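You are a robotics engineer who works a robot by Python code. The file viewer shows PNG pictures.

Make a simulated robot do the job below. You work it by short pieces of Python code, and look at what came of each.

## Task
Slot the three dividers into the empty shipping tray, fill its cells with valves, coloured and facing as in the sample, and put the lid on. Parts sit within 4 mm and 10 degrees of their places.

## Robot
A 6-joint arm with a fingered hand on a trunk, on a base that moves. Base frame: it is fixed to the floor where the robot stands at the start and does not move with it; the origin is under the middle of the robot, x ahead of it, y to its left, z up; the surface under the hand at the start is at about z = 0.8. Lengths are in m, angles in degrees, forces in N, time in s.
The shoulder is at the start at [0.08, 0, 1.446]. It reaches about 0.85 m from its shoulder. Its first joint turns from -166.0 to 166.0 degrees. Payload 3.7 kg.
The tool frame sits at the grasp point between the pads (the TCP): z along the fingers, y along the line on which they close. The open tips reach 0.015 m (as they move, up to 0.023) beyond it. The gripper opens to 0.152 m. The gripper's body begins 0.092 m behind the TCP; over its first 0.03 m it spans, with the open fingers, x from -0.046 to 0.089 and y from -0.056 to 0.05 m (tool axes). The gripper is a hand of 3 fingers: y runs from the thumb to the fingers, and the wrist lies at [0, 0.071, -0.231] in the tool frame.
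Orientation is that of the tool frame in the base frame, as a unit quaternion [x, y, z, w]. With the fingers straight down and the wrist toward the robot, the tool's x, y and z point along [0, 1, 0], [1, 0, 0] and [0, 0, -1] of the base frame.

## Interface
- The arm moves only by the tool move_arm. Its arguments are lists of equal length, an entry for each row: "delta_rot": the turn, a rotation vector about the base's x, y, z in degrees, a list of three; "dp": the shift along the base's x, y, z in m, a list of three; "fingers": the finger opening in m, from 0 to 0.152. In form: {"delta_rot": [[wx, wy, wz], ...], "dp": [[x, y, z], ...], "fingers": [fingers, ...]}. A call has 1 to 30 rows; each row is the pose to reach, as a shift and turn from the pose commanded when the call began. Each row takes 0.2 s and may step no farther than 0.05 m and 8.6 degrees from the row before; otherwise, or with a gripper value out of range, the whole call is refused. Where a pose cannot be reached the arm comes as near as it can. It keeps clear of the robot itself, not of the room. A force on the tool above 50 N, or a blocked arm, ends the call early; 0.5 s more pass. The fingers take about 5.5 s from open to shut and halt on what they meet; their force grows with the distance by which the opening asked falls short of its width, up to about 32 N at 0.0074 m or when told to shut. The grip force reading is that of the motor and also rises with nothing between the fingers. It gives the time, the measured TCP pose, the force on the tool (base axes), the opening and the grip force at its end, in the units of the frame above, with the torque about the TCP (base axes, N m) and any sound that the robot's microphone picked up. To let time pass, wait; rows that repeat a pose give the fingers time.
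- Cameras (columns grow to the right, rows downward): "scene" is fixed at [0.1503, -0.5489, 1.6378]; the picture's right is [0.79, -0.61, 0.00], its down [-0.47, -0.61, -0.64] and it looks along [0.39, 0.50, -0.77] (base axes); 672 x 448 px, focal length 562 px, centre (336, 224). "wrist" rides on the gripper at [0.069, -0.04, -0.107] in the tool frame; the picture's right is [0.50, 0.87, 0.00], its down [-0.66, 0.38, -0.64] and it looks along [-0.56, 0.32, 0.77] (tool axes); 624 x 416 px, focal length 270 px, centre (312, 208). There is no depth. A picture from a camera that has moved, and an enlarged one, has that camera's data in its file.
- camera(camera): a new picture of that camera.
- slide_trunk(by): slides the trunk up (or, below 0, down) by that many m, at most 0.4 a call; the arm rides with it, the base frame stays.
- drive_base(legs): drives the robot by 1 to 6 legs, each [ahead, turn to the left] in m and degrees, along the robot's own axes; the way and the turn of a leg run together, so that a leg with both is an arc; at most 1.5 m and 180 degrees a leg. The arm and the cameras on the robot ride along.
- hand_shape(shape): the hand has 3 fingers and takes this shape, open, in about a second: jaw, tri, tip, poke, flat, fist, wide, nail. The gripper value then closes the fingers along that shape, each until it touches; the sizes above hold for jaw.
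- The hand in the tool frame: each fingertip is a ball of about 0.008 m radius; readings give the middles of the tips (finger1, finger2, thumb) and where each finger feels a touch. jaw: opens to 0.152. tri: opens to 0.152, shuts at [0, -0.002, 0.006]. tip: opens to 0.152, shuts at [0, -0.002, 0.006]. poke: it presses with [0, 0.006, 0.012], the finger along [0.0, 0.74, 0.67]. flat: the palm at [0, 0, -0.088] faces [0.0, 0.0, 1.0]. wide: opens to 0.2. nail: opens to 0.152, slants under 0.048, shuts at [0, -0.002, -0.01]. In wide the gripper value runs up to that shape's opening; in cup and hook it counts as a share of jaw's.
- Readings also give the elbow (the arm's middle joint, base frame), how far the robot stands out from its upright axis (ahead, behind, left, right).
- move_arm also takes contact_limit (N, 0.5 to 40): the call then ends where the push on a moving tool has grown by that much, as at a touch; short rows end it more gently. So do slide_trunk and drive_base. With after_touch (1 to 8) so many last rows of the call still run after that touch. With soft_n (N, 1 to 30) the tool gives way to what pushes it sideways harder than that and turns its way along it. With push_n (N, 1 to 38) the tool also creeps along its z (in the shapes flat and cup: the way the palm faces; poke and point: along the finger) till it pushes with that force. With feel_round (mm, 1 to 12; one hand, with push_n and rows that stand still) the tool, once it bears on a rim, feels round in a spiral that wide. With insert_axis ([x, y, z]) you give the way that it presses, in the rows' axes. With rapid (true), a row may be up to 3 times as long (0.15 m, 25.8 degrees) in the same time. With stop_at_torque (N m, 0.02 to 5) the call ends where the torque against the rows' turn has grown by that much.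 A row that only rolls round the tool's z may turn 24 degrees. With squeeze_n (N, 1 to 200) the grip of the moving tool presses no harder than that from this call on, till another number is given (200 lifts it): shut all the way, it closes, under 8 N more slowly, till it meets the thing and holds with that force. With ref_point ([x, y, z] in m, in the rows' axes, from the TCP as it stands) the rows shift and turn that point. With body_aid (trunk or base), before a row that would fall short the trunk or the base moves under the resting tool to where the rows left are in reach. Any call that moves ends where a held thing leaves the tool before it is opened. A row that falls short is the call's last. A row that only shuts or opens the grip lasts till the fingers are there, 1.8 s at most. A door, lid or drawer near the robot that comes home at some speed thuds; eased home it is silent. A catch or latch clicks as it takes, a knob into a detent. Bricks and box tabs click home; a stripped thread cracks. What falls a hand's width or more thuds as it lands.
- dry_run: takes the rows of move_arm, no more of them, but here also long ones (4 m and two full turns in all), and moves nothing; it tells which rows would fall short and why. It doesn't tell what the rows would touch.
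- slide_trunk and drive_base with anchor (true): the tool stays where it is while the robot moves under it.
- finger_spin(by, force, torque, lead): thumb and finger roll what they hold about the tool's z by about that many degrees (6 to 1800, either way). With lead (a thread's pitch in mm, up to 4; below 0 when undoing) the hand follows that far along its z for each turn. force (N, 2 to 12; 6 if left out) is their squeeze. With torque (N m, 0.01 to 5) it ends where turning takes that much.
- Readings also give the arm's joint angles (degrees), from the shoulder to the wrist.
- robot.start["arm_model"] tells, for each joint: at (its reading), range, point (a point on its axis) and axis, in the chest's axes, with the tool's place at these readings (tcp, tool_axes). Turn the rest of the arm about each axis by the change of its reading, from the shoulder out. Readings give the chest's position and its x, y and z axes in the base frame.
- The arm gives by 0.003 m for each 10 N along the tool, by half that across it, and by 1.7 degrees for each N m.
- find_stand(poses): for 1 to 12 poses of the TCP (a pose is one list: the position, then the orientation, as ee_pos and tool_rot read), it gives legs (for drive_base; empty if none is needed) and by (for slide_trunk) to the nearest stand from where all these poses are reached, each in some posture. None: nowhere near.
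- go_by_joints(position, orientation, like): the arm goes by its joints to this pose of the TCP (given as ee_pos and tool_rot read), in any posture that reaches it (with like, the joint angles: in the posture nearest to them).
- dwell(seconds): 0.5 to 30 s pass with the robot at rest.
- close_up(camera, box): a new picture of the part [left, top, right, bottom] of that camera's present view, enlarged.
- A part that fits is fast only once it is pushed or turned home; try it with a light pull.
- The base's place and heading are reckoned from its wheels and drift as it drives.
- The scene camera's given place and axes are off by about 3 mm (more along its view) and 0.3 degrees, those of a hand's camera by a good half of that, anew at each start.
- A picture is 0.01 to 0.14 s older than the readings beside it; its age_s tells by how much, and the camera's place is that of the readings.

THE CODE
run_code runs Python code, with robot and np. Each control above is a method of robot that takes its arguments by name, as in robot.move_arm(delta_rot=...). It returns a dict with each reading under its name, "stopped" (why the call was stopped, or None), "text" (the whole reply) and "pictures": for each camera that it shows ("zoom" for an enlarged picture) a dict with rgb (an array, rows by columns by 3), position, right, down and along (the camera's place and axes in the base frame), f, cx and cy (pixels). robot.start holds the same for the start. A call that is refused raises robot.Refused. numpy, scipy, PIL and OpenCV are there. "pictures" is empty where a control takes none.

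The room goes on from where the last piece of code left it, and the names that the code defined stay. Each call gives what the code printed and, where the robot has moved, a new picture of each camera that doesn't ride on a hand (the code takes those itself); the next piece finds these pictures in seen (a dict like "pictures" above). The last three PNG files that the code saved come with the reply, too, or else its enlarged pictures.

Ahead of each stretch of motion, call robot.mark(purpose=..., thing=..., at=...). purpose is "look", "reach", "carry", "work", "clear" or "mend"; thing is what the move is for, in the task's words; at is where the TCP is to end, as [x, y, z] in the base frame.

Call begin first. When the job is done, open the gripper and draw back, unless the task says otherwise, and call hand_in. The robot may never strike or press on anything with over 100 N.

Request:
begin()

```text
The code runs in /workdir/runs/start0.
time_s: 0.0
ee_pos: [0.5383, -0.0271, 0.9233]
tool_rot: [0.707, 0.707, 0.0, 0.001]
wrist_force: [-0.6, -0.8, 0.5]
torque: [-0.01, -0.02, -0.01]
grip_width: 0.1522
gripper_force: 0.0
shape: jaw
fingertips: [[0.0733, 0.042, 0.006], [-0.0736, 0.0412, 0.0073], [-0.0002, -0.0842, 0.0064]]
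joint angles: [3.0, 50.2, 0.0, 25.0, -2.1, -115.2, -3.2]
elbow: [0.3644, -0.0147, 1.2556]
trunk travel left (down, up): [-0.806, 0.034]
robot x, y, heading: [-0.0005, -0.0025, -0.2]
stands out: [0.66, 0.268, 0.304, 0.304]
chest position: [-0.0015, 0.0, 1.4461]
chest axes: [[1.0, 0.0, 0.0], [0.0, 1.0, 0.0], [0.0, 0.0, 1.0]]
at 0 s; pictures: scene
```

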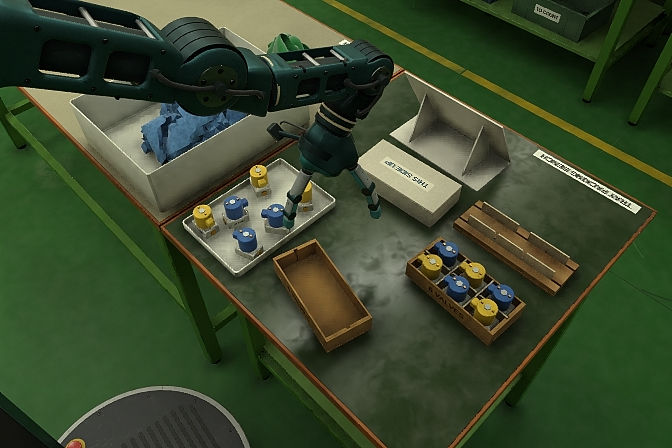

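```python
from PIL import Image
import json
print(robot.start.keys())
print(robot.start['arm_model'])
def save(p,name,scale=1):
    im=Image.fromarray(np.asarray(p['rgb']).astype(np.uint8))
    if scale!=1: im=im.resize((int(im.width*scale),int(im.height*scale)),Image.LANCZOS)
    im.save(name)
def meta(p): return {k:v for k,v in p.items() if k!='rgb'}
S0=robot.camera(camera='scene')['pictures']['scene']
print(meta(S0))
z1=robot.close_up(camera='scene',box=[390,220,540,350])['pictures']['zoom'];print(meta(z1),z1['rgb'].shape)
z2=robot.close_up(camera='scene',box=[440,185,590,305])['pictures']['zoom']
z3=robot.close_up(camera='scene',box=[255,230,390,360])['pictures']['zoom']
save(z1,'a.png');save(z2,'b.png');save(z3,'c.png')
```

```text
dict_keys(['stopped', 'text', 'time_s', 'ee_pos', 'tool_rot', 'wrist_force', 'torque', 'grip_width', 'gripper_force', 'shape', 'fingertips', 'joint angles', 'elbow', 'trunk travel left (down, up)', 'robot x, y, heading', 'stands out', 'chest position', 'chest axes', 'pictures', 'arm_model'])
{'at': [2.97, 50.19, 0.0, 25.03, -2.11, -115.17, -3.17], 'range': [[-164.0, 164.0], [-66.0, 124.0], [0.0, 0.0], [2.0, 147.0], [-164.0, 164.0], [-115.0, 55.0], [-172.0, 172.0]], 'point': [[0.0799, 0.0, 0.0983], [0.0799, 0.0, 0.0001], [0.1585, -0.0041, -0.0655], [0.3642, -0.0147, -0.1915], [0.4361, -0.0185, -0.2468], [0.608, -0.0274, -0.2921], [0.563, -0.0274, -0.3458]], 'axis': [[0.0, 0.0, -1.0], [-0.0518, -0.9987, 0.0], [0.0, 0.0, 0.0], [-0.0518, -0.9987, 0.0], [0.9656, -0.0501, -0.2551], [-0.0424, -0.9985, 0.0356], [-0.6427, 0.0, -0.7661]], 'slides': [False, False, False, False, False, False, False], 'tcp': [0.5373, -0.0274, -0.5227], 'tool_axes': [[0.0, 1.0, -0.0001], [1.0, 0.0, 0.0001], [0.0001, -0.0001, -1.0]]}
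{'position': array([ 0.1503, -0.5489,  1.6378]), 'right': array([ 0.7922, -0.6102,  0.    ]), 'down': array([-0.4704, -0.6108, -0.6369]), 'along': array([ 0.3886,  0.5046, -0.771 ]), 'f': 561.7, 'cx': 336.0, 'cy': 224.0, 'age_s': 0.109}
{'position': array([ 0.1503, -0.5489,  1.6378]), 'right': array([ 0.7922, -0.6102,  0.    ]), 'down': array([-0.4704, -0.6108, -0.6369]), 'along': array([ 0.3886,  0.5046, -0.771 ]), 'f': 1935.7, 'cx': -108.6, 'cy': 13.8, 'age_s': 0.109} (448, 672, 3)
at 0 s; pictures: a.png, b.png, c.png
```

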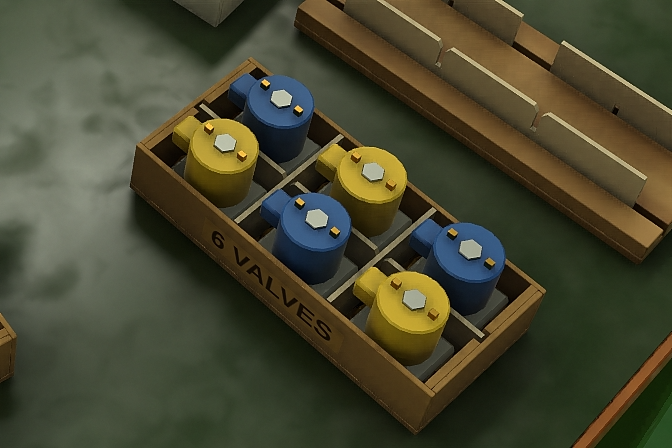

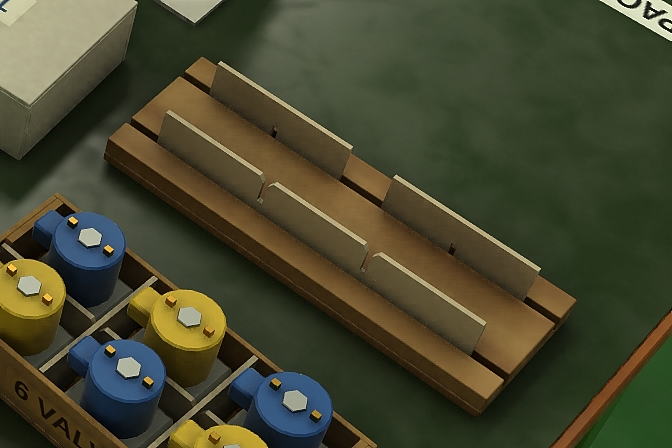

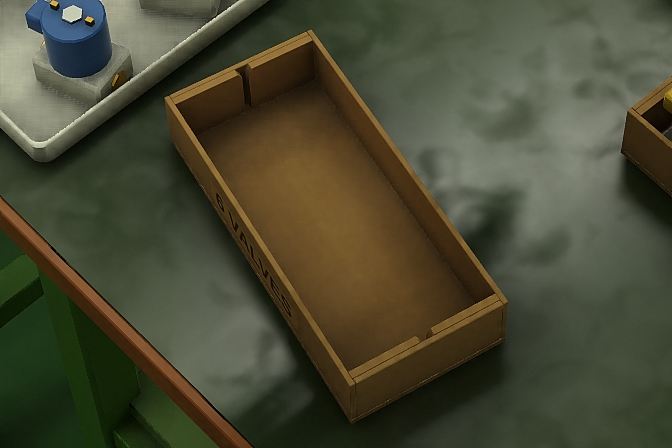

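```python
z4=robot.close_up(camera='scene',box=[175,150,345,285])['pictures']['zoom']
z5=robot.close_up(camera='scene',box=[340,65,520,235])['pictures']['zoom']
W0=robot.camera(camera='wrist')['pictures']['wrist'];print(meta(W0))
save(z4,'a.png',1.5);save(z5,'b.png',1.5);save(W0,'c.png',2)
```

```text
{'position': array([0.4974, 0.0417, 1.0305]), 'right': array([ 8.66e-01,  5.00e-01, -8.00e-04]), 'down': array([ 0.3828, -0.662 ,  0.6445]), 'along': array([ 0.3217, -0.5585, -0.7646]), 'f': 269.7, 'cx': 312.0, 'cy': 208.0, 'age_s': 0.126}
at 0 s; pictures: a.png, b.png, c.png
```

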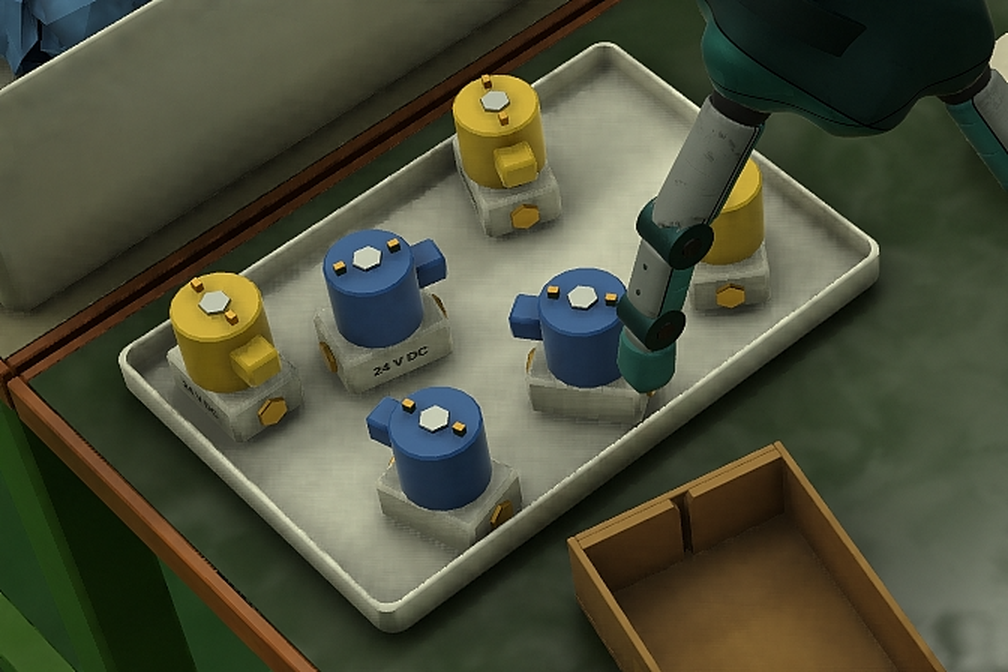

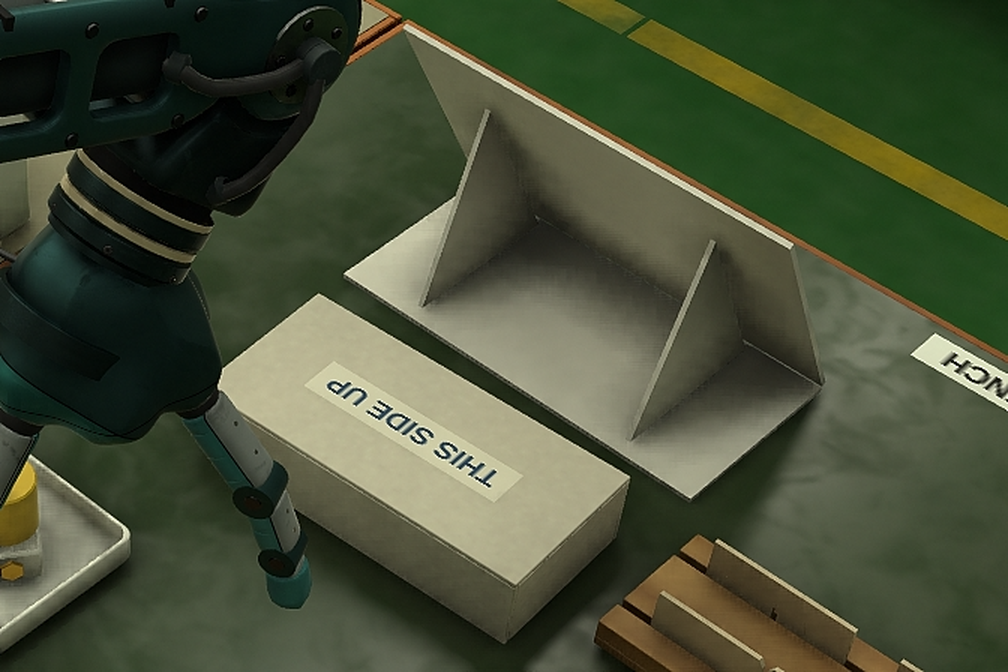

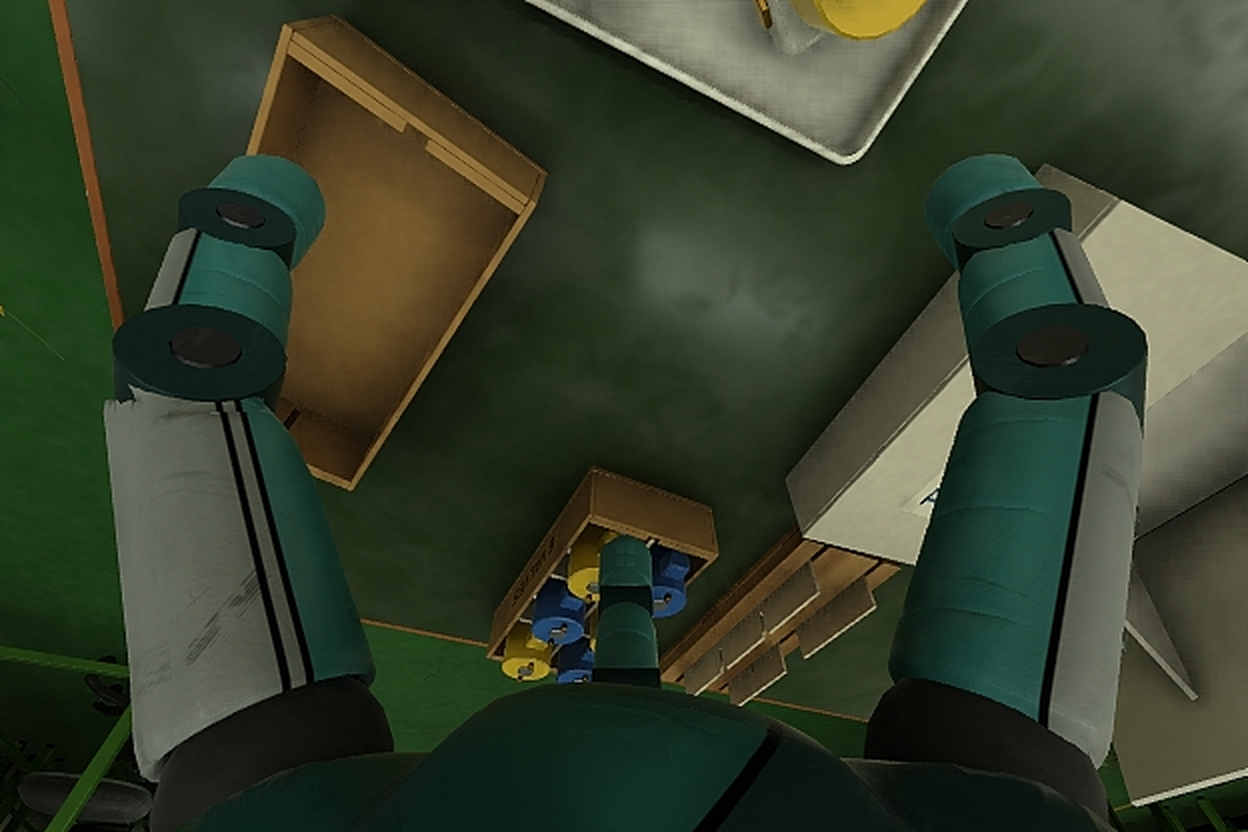

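```python
import cv2
from scipy.spatial.transform import Rotation as Rot
from scipy.optimize import least_squares
from PIL import ImageDraw
np.set_printoptions(precision=4,suppress=True,linewidth=150)
def proj(p,X):
    X=np.asarray(X,float); d=X-np.asarray(p['position'])
    z=d@np.asarray(p['along'])
    return np.stack([p['cx']+p['f']*(d@np.asarray(p['right']))/z, p['cy']+p['f']*(d@np.asarray(p['down']))/z],-1)
def ray(p,uv):
    uv=np.asarray(uv,float)
    return np.asarray(p['along'])+((uv[...,0:1]-p['cx'])*np.asarray(p['right'])+(uv[...,1:2]-p['cy'])*np.asarray(p['down']))/p['f']
def bp(p,uv,z):
    r=ray(p,uv);o=np.asarray(p['position'])
    return o+r*((z-o[2])/r[...,2:3])
def tri(*obs):
    A=np.zeros((3,3));b=np.zeros(3);L=[]
    for p,uv in obs:
        r=ray(p,uv);r/=np.linalg.norm(r);M=np.eye(3)-np.outer(r,r);A+=M;b+=M@p['position'];L.append((M,p['position']))
    X=np.linalg.solve(A,b)
    return X,[round(float(np.linalg.norm(M@(X-o)))*1000,1) for M,o in L]
def zoom(cam,cx,cy,w):
    h=w*2/3
    return robot.close_up(camera=cam,box=[cx-w/2,cy-h/2,cx+w/2,cy+h/2])['pictures']['zoom']
def show(p,name,scale=2,segs=(),pts=(),gamma=1.0,ticks=True,crop=None):
    a=np.asarray(p['rgb']).astype(float)
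    if gamma!=1: a=255*(a/255)**gamma
    x0=y0=0
    if crop is not None:
        x0,y0,x1,y1=crop; a=a[y0:y1,x0:x1]
    im=Image.fromarray(a.astype(np.uint8)); w,h=im.size
    im=im.resize((int(w*scale),int(h*scale)),Image.BICUBIC); d=ImageDraw.Draw(im)
    T=lambda uv:((uv[0]-x0)*scale,(uv[1]-y0)*scale)
    for s in segs:
        col=s[2] if len(s)>2 else (255,0,0)
        if (np.asarray(s[0])-p['position'])@p['along']<=0.005 or (np.asarray(s[1])-p['position'])@p['along']<=0.005: continue
        d.line([T(proj(p,s[0])),T(proj(p,s[1]))],fill=col,width=1)
    for X in pts:
        u,v=T(proj(p,X)); d.line([u-5,v,u+5,v],fill=(255,0,255));d.line([u,v-5,u,v+5],fill=(255,0,255))
    im.save(name)
T1=zoom('scene',305,265,112);T2=zoom('scene',345,325,112)
show(T1,'a.png',gamma=.8);show(T2,'b.png',gamma=.8)
WT1=zoom('wrist',200,70,210);show(WT1,'c.png',gamma=.8)
print(meta(T1),meta(T2),meta(WT1),WT1['rgb'].shape)
```

```text
{'position': array([ 0.1503, -0.5489,  1.6378]), 'right': array([ 0.7922, -0.6102,  0.    ]), 'down': array([-0.4704, -0.6108, -0.6369]), 'along': array([ 0.3886,  0.5046, -0.771 ]), 'f': 3370.2, 'cx': 522.0, 'cy': -22.0, 'age_s': 0.109} {'position': array([ 0.1503, -0.5489,  1.6378]), 'right': array([ 0.7922, -0.6102,  0.    ]), 'down': array([-0.4704, -0.6108, -0.6369]), 'along': array([ 0.3886,  0.5046, -0.771 ]), 'f': 3370.2, 'cx': 282.0, 'cy': -382.0, 'age_s': 0.109} {'position': array([0.4974, 0.0417, 1.0305]), 'right': array([ 0.866 ,  0.5   , -0.0008]), 'down': array([ 0.3828, -0.662 ,  0.6445]), 'along': array([ 0.3217, -0.5585, -0.7646]), 'f': 801.4, 'cx': 644.8, 'cy': 618.1, 'age_s': 0.126} (416, 624, 3)
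at 0 s; pictures: a.png, b.png, c.png
```

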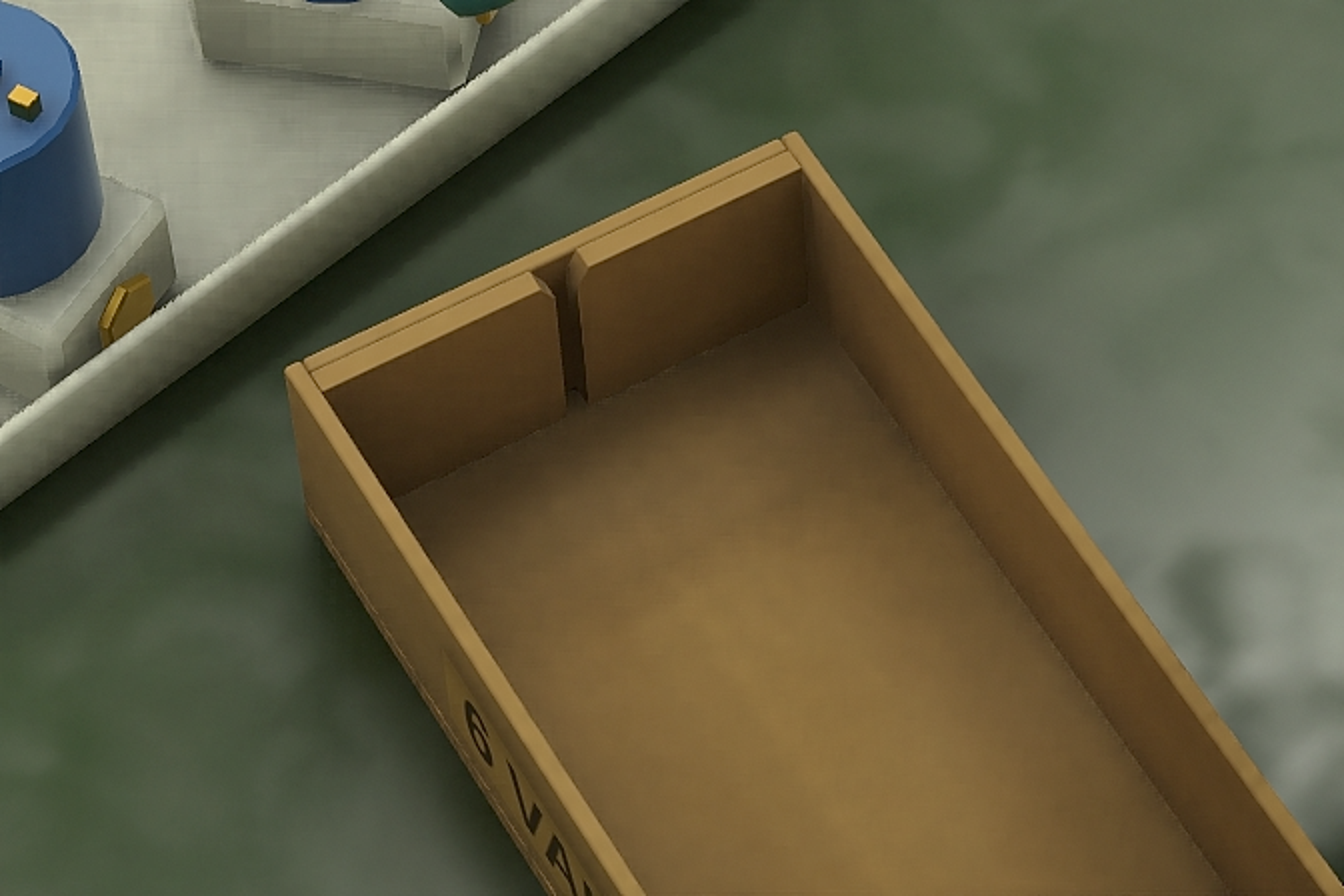

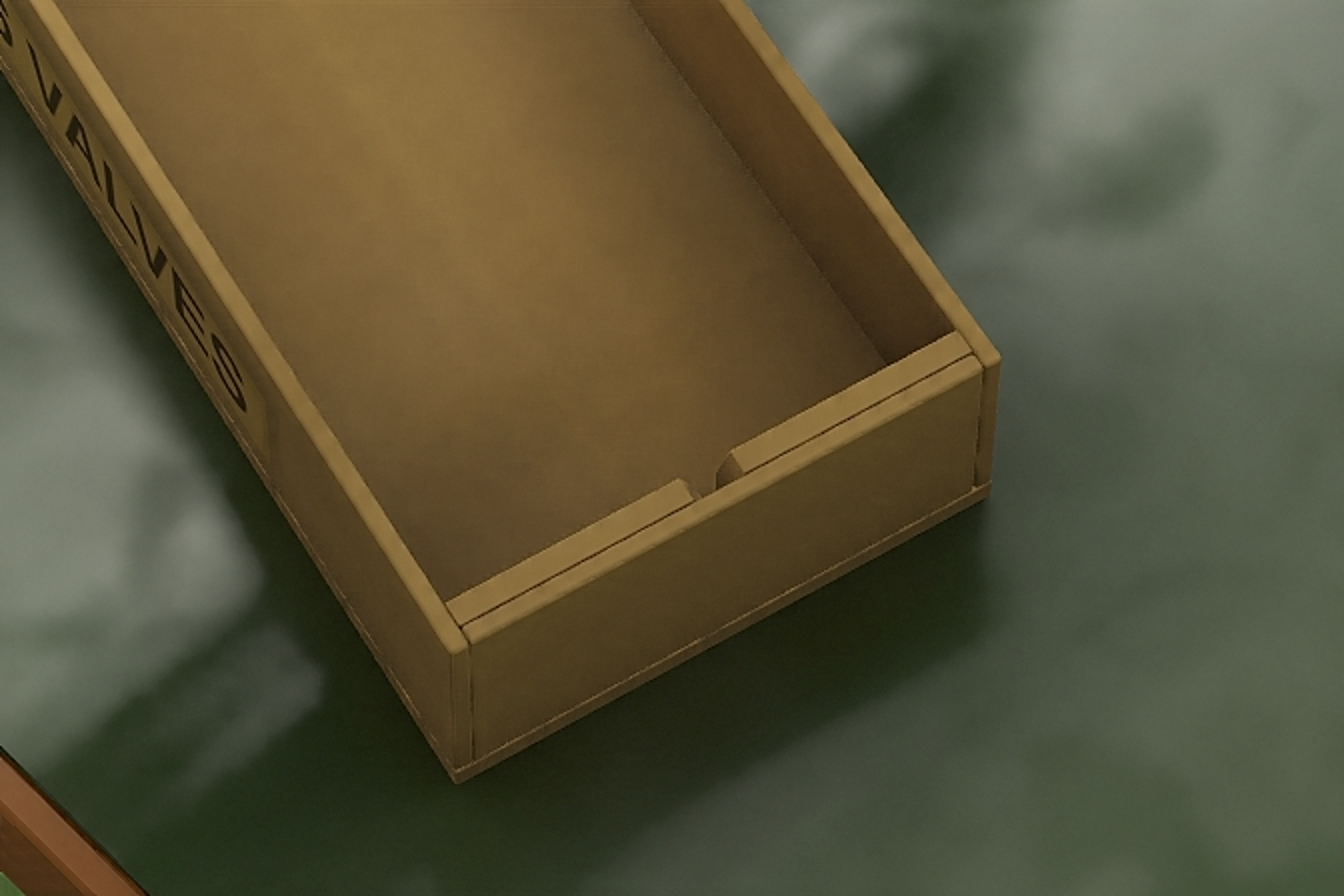

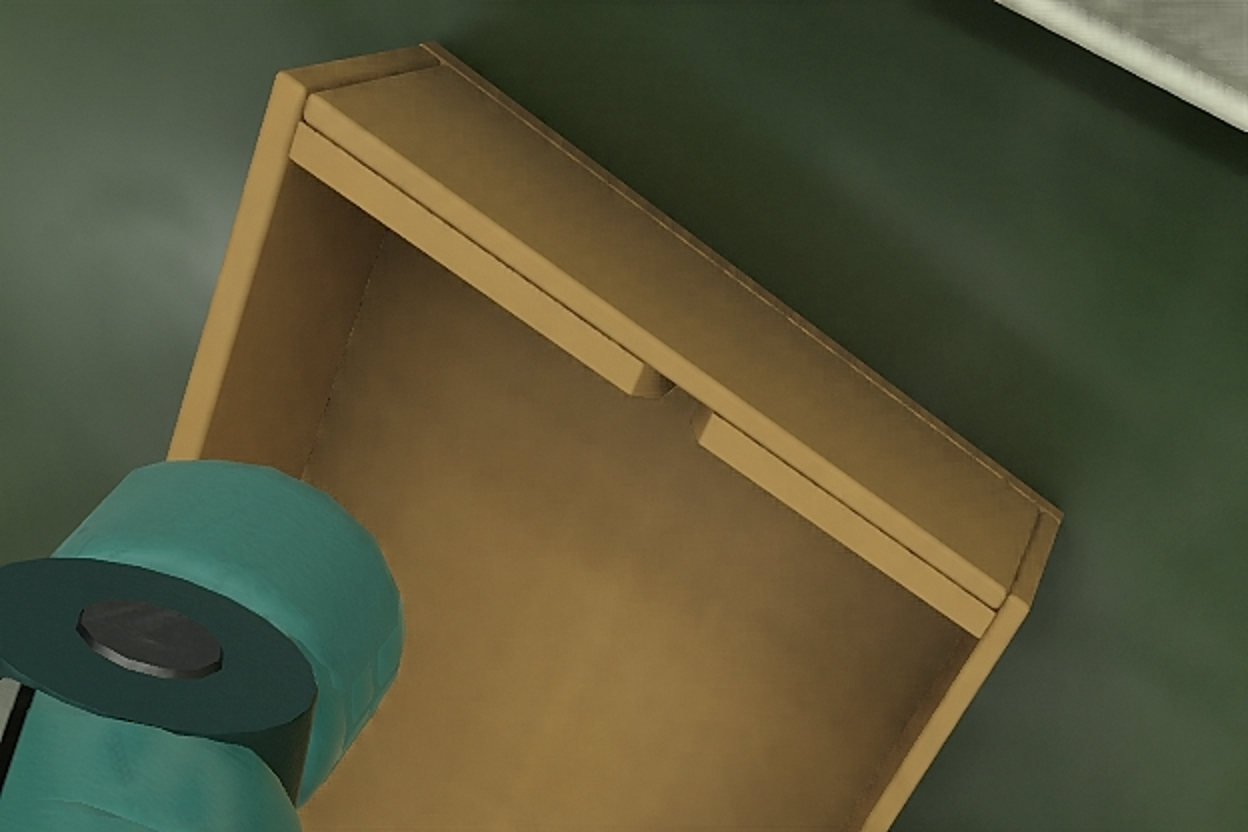

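```python
h=lambda *a:np.array(a)/2
print('A',tri((T1,h(284,368)),(WT1,h(276,71))))
print('B',tri((T1,h(797,130)),(WT1,h(1030,608))))
print('Ab',tri((T1,h(309,522)),(WT1,h(436,42))))
print('C',tri((T2,h(1002,357)),(W0,h(352,490))))
for z in (0.8,):
    print(bp(T2,h(456,785),z),bp(T2,h(991,496),z),bp(T1,h(309,522),z),bp(WT1,h(436,42),z),bp(WT1,h(1064,516),z))
R1=zoom('scene',495,228,112);R2=zoom('scene',535,262,112)
WR=zoom('wrist',392,310,140)
show(R1,'a.png',gamma=.8);show(R2,'b.png',gamma=.8);show(WR,'c.png',gamma=.8)
```

```text
A (array([ 0.418 , -0.0196,  0.8375]), [0.5, 0.5])
B (array([ 0.5032, -0.03  ,  0.8384]), [0.2, 0.2])
Ab (array([ 0.418 , -0.0199,  0.7985]), [0.3, 0.3])
C (array([ 0.4801, -0.2169,  0.8369]), [0.7, 0.7])
[ 0.3949 -0.2073  0.8   ] [ 0.4806 -0.2178  0.8   ] [ 0.4173 -0.0207  0.8   ] [ 0.4187 -0.0197  0.8   ] [ 0.5035 -0.0308  0.8   ]
at 0 s; pictures: a.png, b.png, c.png
```

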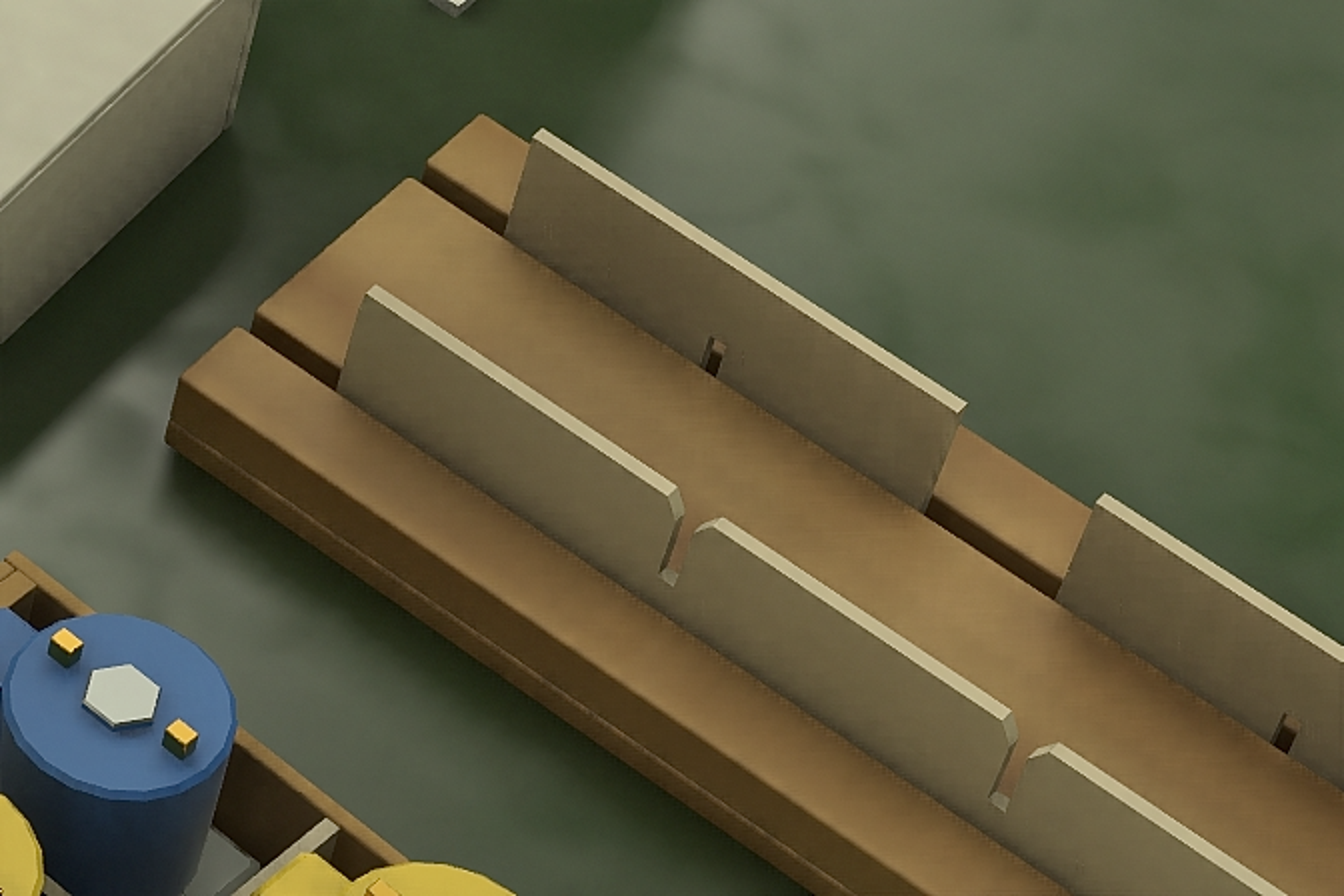

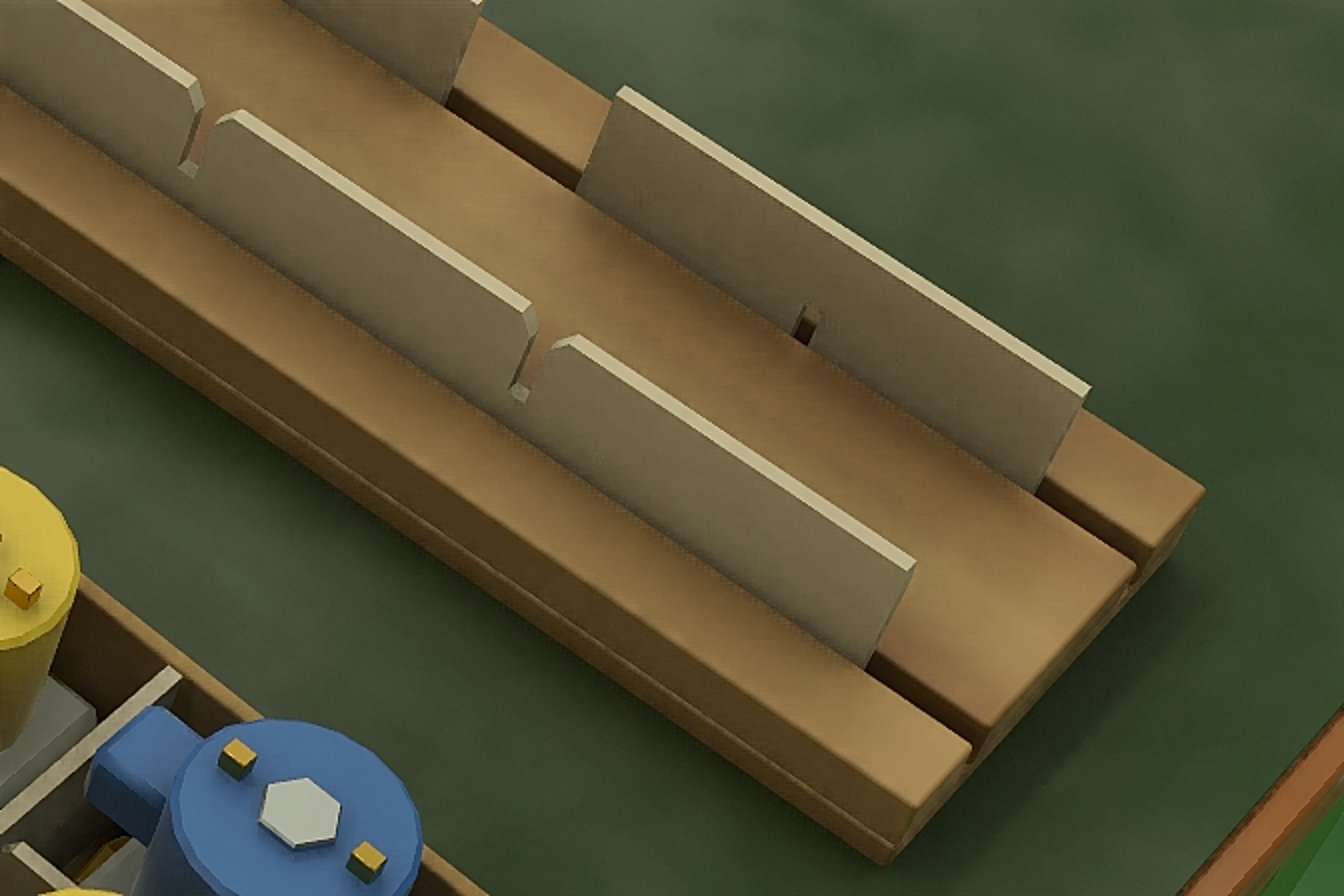

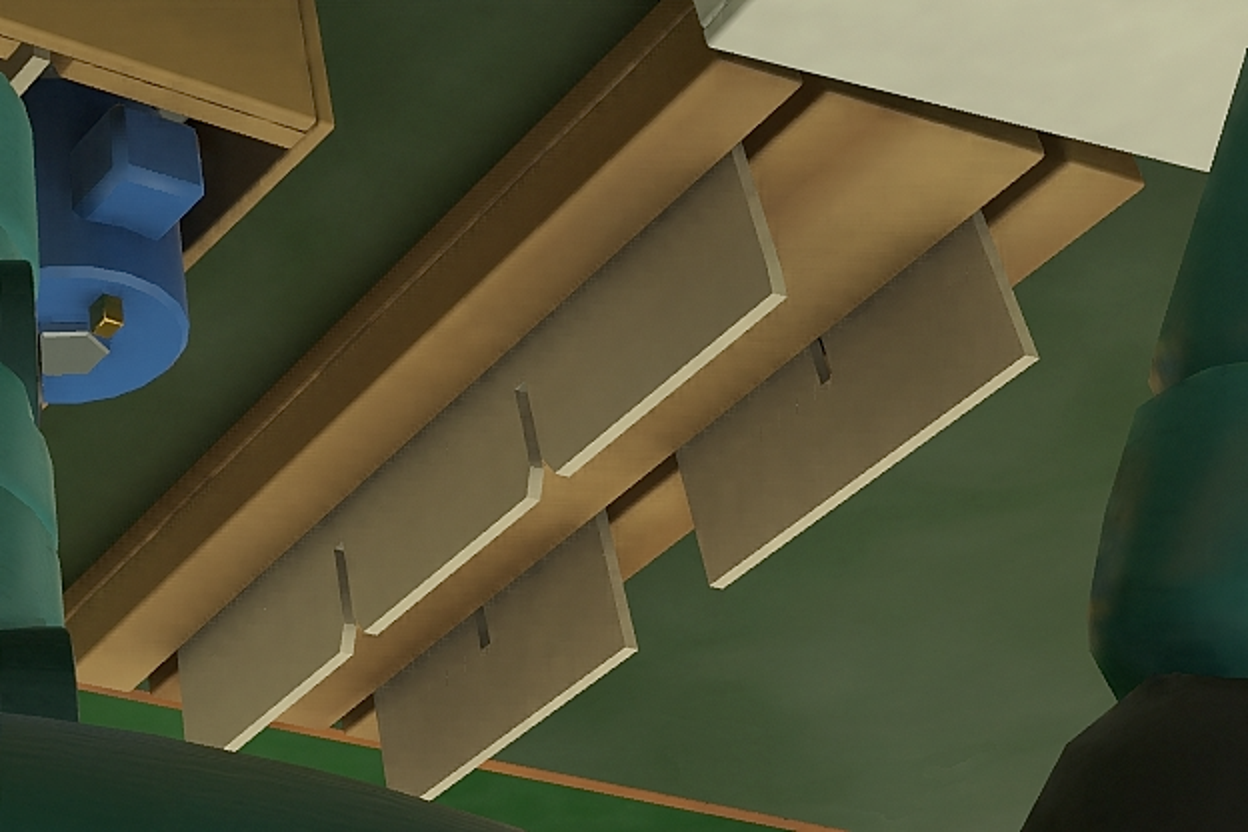

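```python
for n,a,b in [('L0',(R1,h(371,288)),h(779,295)),('n1a',(R1,h(674,488)),h(562,475)),('n1b',(R1,h(718,521)),h(534,497)),('n2a',(R1,h(1007,712)),h(372,632)),('n2b',(R1,h(1055,747)),h(346,653)),('S1a',(R1,h(538,132)),h(1032,357)),('S1b',(R1,h(963,408)),h(716,587)),('S2a',(R2,h(621,90)),h(631,650)),('rack',(R1,h(482,114)),h(1144,184)),('rack2',(R1,h(241,327)),h(802,83)),('notchbottom',(R1,h(669,576)),h(520,388))]:
    print(n,tri(a,(WR,b)), bp(a[0],a[1],0.837))
print(bp(R2,h(912,566),0.837),bp(R2,h(1088,391),0.837))
print('thick',bp(R2,h(916,562),0.837)-bp(R2,h(907,571),0.837))
P1=zoom('scene',450,270,112);P2=zoom('scene',485,308,112)
WP=zoom('wrist',305,288,160)
show(P1,'a.png',gamma=.7);show(P2,'b.png',gamma=.7);show(WP,'c.png',gamma=.7)
```

```text
L0 (array([ 0.7612, -0.1631,  0.8408]), [2.1, 2.1]) [ 0.7667 -0.16    0.837 ]
n1a (array([ 0.7682, -0.219 ,  0.8406]), [2.4, 2.4]) [ 0.774  -0.2163  0.837 ]
n1b (array([ 0.7692, -0.2272,  0.8402]), [2.2, 2.2]) [ 0.7744 -0.2247  0.837 ]
n2a (array([ 0.7754, -0.2777,  0.8403]), [2.4, 2.4]) [ 0.781  -0.2755  0.837 ]
n2b (array([ 0.7761, -0.2863,  0.8403]), [2.3, 2.3]) [ 0.7816 -0.2841  0.837 ]
S1a (array([ 0.8056, -0.1568,  0.8408]), [2.3, 2.3]) [ 0.8116 -0.1534  0.837 ]
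S1b (array([ 0.8152, -0.2354,  0.8404]), [2.4, 2.4]) [ 0.8211 -0.2326  0.837 ]
S2a (array([ 0.8179, -0.2599,  0.8407]), [2.4, 2.4]) [ 0.824  -0.2573  0.837 ]
rack (array([ 0.8204, -0.1371,  0.8176]), [2.4, 2.4]) [ 0.8074 -0.1453  0.837 ]
rack2 (array([ 0.757 , -0.1447,  0.8173]), [2.1, 2.1]) [ 0.7448 -0.1533  0.837 ]
notchbottom (array([ 0.7675, -0.2234,  0.8239]), [2.4, 2.4]) [ 0.7605 -0.2274  0.837 ]
[ 0.7882 -0.3406  0.837 ] [ 0.8339 -0.3364  0.837 ]
thick [0.0023 0.0002 0.    ]
at 0 s; pictures: a.png, b.png, c.png
```

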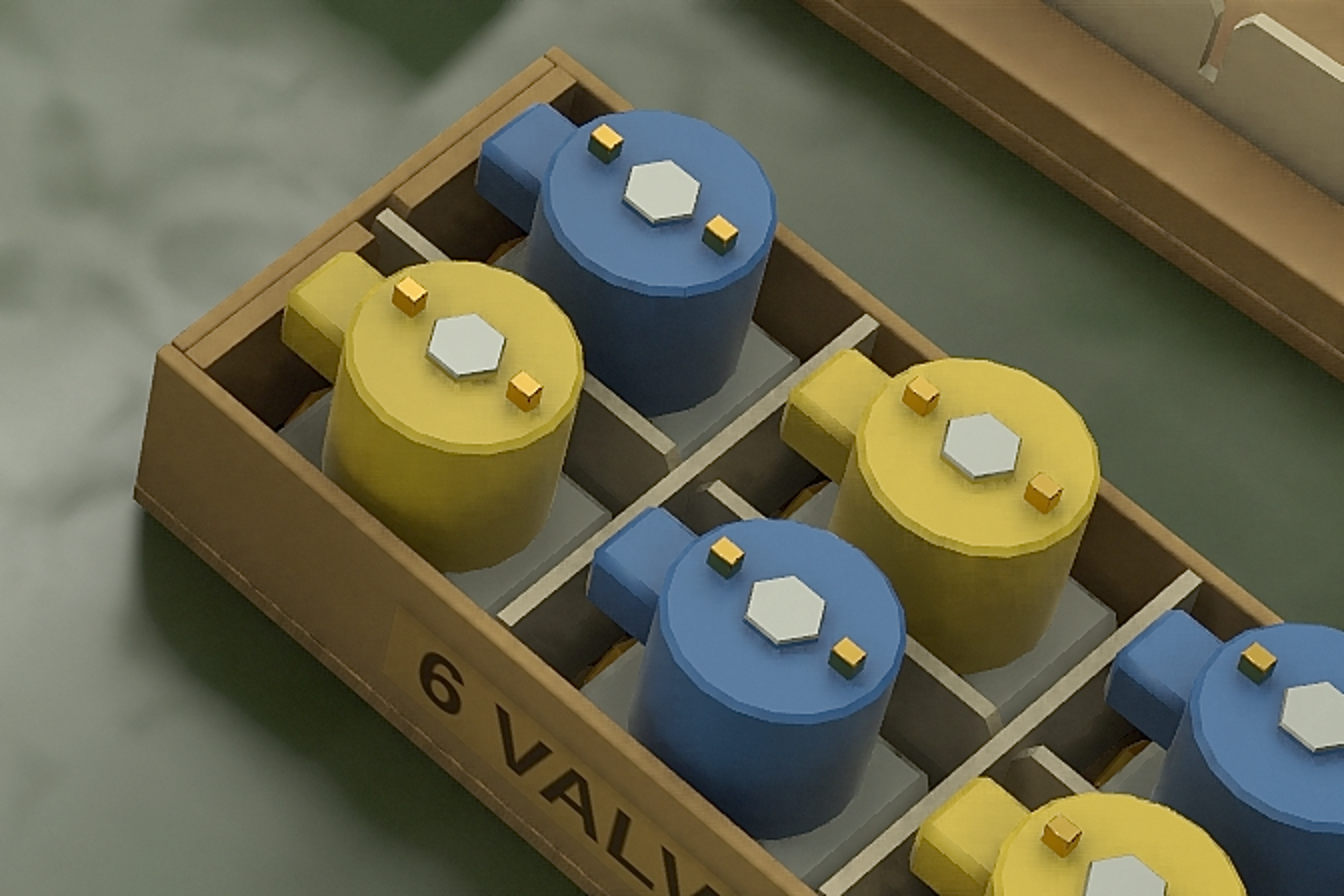

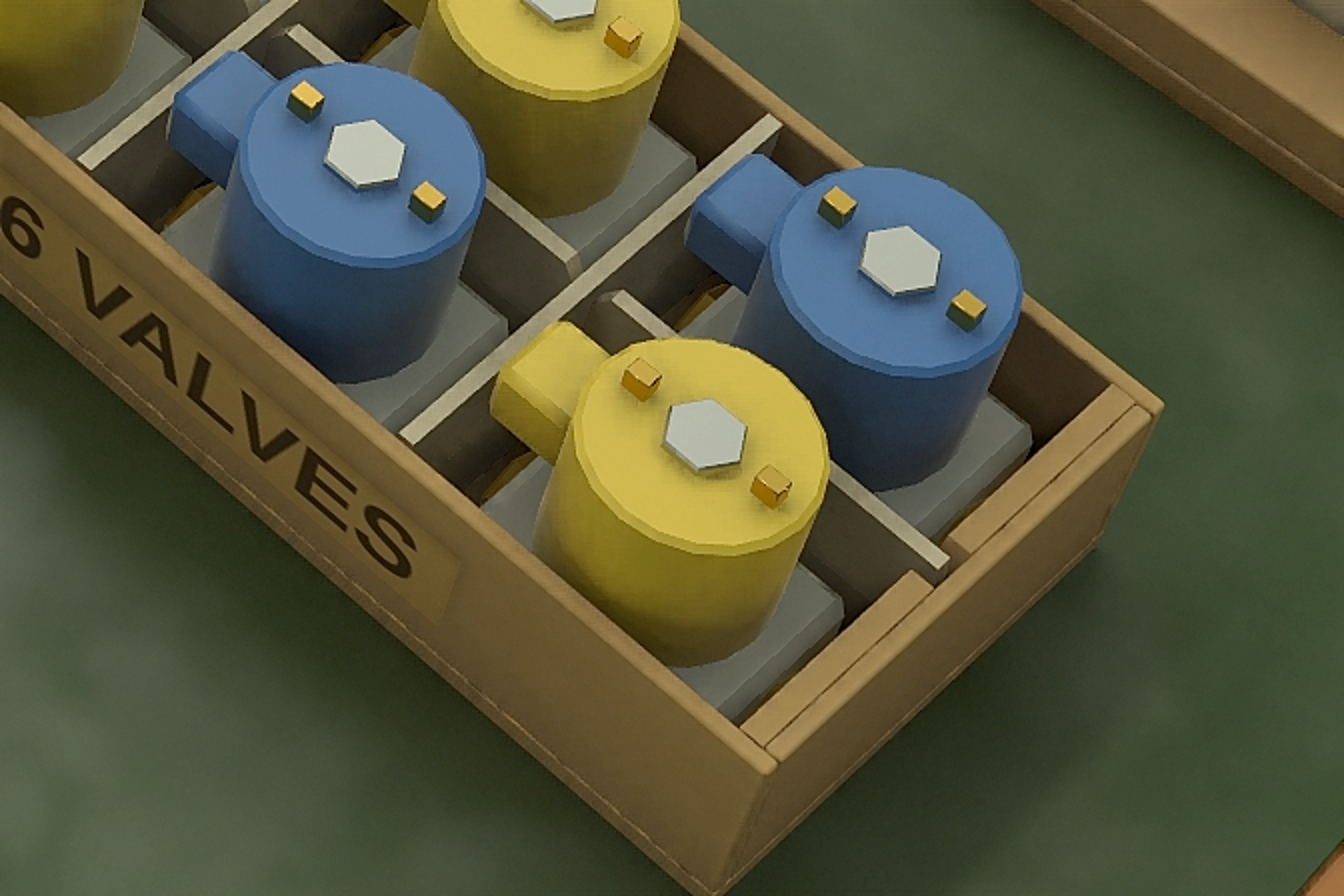

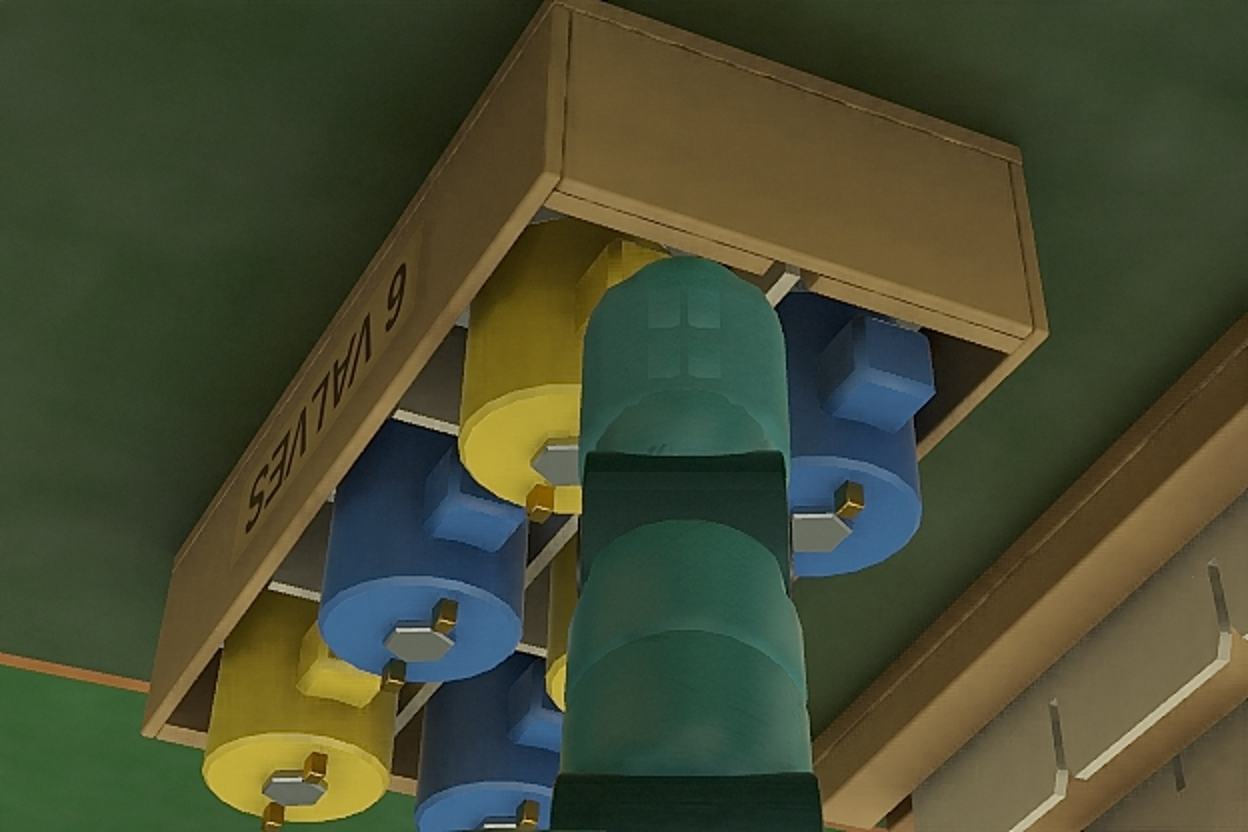

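```python
for uv in [(160,227),(383,447),(654,211),(452,447),(405,72),(20,90)]: print(uv,bp(S0,uv,0.8))
for uv in [(213,361),(262,378),(512,405),(250,447),(222,410),(165,387),(100,402),(60,440)]: print(uv,bp(S0,uv,0.0),bp(S0,uv,0.25),bp(S0,uv,0.3))
AM=robot.start['arm_model']
def Rdown(yaw):
    return Rot.from_euler('z',yaw,degrees=True)*Rot.from_matrix(np.array([[0,1,0],[1,0,0],[0,0,-1.]]).T)
def pose(p,yaw): return [float(x) for x in p]+[float(x) for x in Rdown(yaw).as_quat()]
for yaw in (7,187):
    print(yaw,robot.find_stand(poses=[pose([0.825,-0.3,0.835],yaw),pose([0.825,-0.3,0.92],yaw),pose([0.45,-0.12,0.835],yaw-14)])['text'])
B0=zoom('scene',180,340,330);show(B0,'a.png',gamma=.55)
show(S0,'b.png',gamma=.6)
```

```text
(160, 227) [0.2995 0.2003 0.8   ]
(383, 447) [ 0.3697 -0.3762  0.8   ]
(654, 211) [ 1.0897 -0.3569  0.8   ]
(452, 447) [ 0.4493 -0.4375  0.8   ]
(405, 72) [1.0085 0.2837 0.8   ]
(20, 90) [0.2249 0.7958 0.8   ]
(213, 361) [0.3278 0.3161 0.    ] [0.3007 0.1841 0.25  ] [0.2953 0.1577 0.3   ]
(262, 378) [0.4192 0.1743 0.    ] [0.3782 0.0639 0.25  ] [0.37   0.0418 0.3   ]
(512, 405) [ 0.9644 -0.3533  0.    ] [ 0.8401 -0.3832  0.25  ] [ 0.8153 -0.3891  0.3   ]
(250, 447) [0.2792 0.0198 0.    ] [ 0.2595 -0.067   0.25  ] [ 0.2556 -0.0844  0.3   ]
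(222, 410) [0.2705 0.162  0.    ] [0.2521 0.0535 0.25  ] [0.2485 0.0318 0.3   ]
(165, 387) [0.169  0.3303 0.    ] [0.1662 0.1961 0.25  ] [0.1656 0.1693 0.3   ]
(100, 402) [-0.0068  0.4064  0.    ] [0.0172 0.2606 0.25  ] [0.022  0.2314 0.3   ]
(60, 440) [-0.1424  0.3693  0.    ] [-0.0977  0.2291  0.25  ] [-0.0888  0.2011  0.3   ]
7 legs: None
by: None
187 legs: [[0.0, -63.4], [0.3354, 0.0], [0.0, 63.4]]
by: -0.2
Traceback (most recent call last):
  File "code6", line 10, in <module>
    B0=zoom('scene',180,340,330);show(B0,'a.png',gamma=.55)
  File "code3", line 25, in zoom
    return robot.close_up(camera=cam,box=[cx-w/2,cy-h/2,cx+w/2,cy+h/2])['pictures']['zoom']
           ~~~~~~~~~~~~~~^^^^^^^^^^^^^^^^^^^^^^^^^^^^^^^^^^^^^^^^^^^^^^
Refused: 450.0 is not a number from 0 to 448
at 0 s; pictures: scene
```

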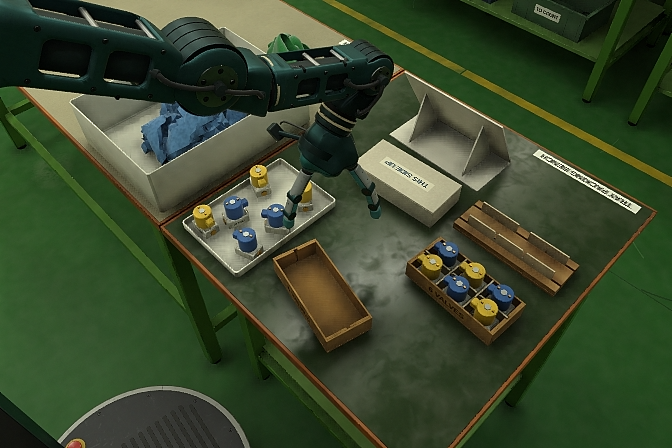

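```python
def zoom(cam,cx,cy,w):
    W,H=(672,448) if cam=='scene' else (624,416)
    hh=w*2/3; cx=min(max(cx,w/2),W-w/2); cy=min(max(cy,hh/2),H-hh/2)
    return robot.close_up(camera=cam,box=[max(0,float(cx-w/2)),max(0,float(cy-hh/2)),min(W,float(cx+w/2)),min(H,float(cy+hh/2))])['pictures']['zoom']
B0=zoom('scene',260,360,260);show(B0,'a.png',gamma=.5)
show(S0,'b.png',gamma=.6)
```

```text
at 0 s; pictures: a.png, b.png
```

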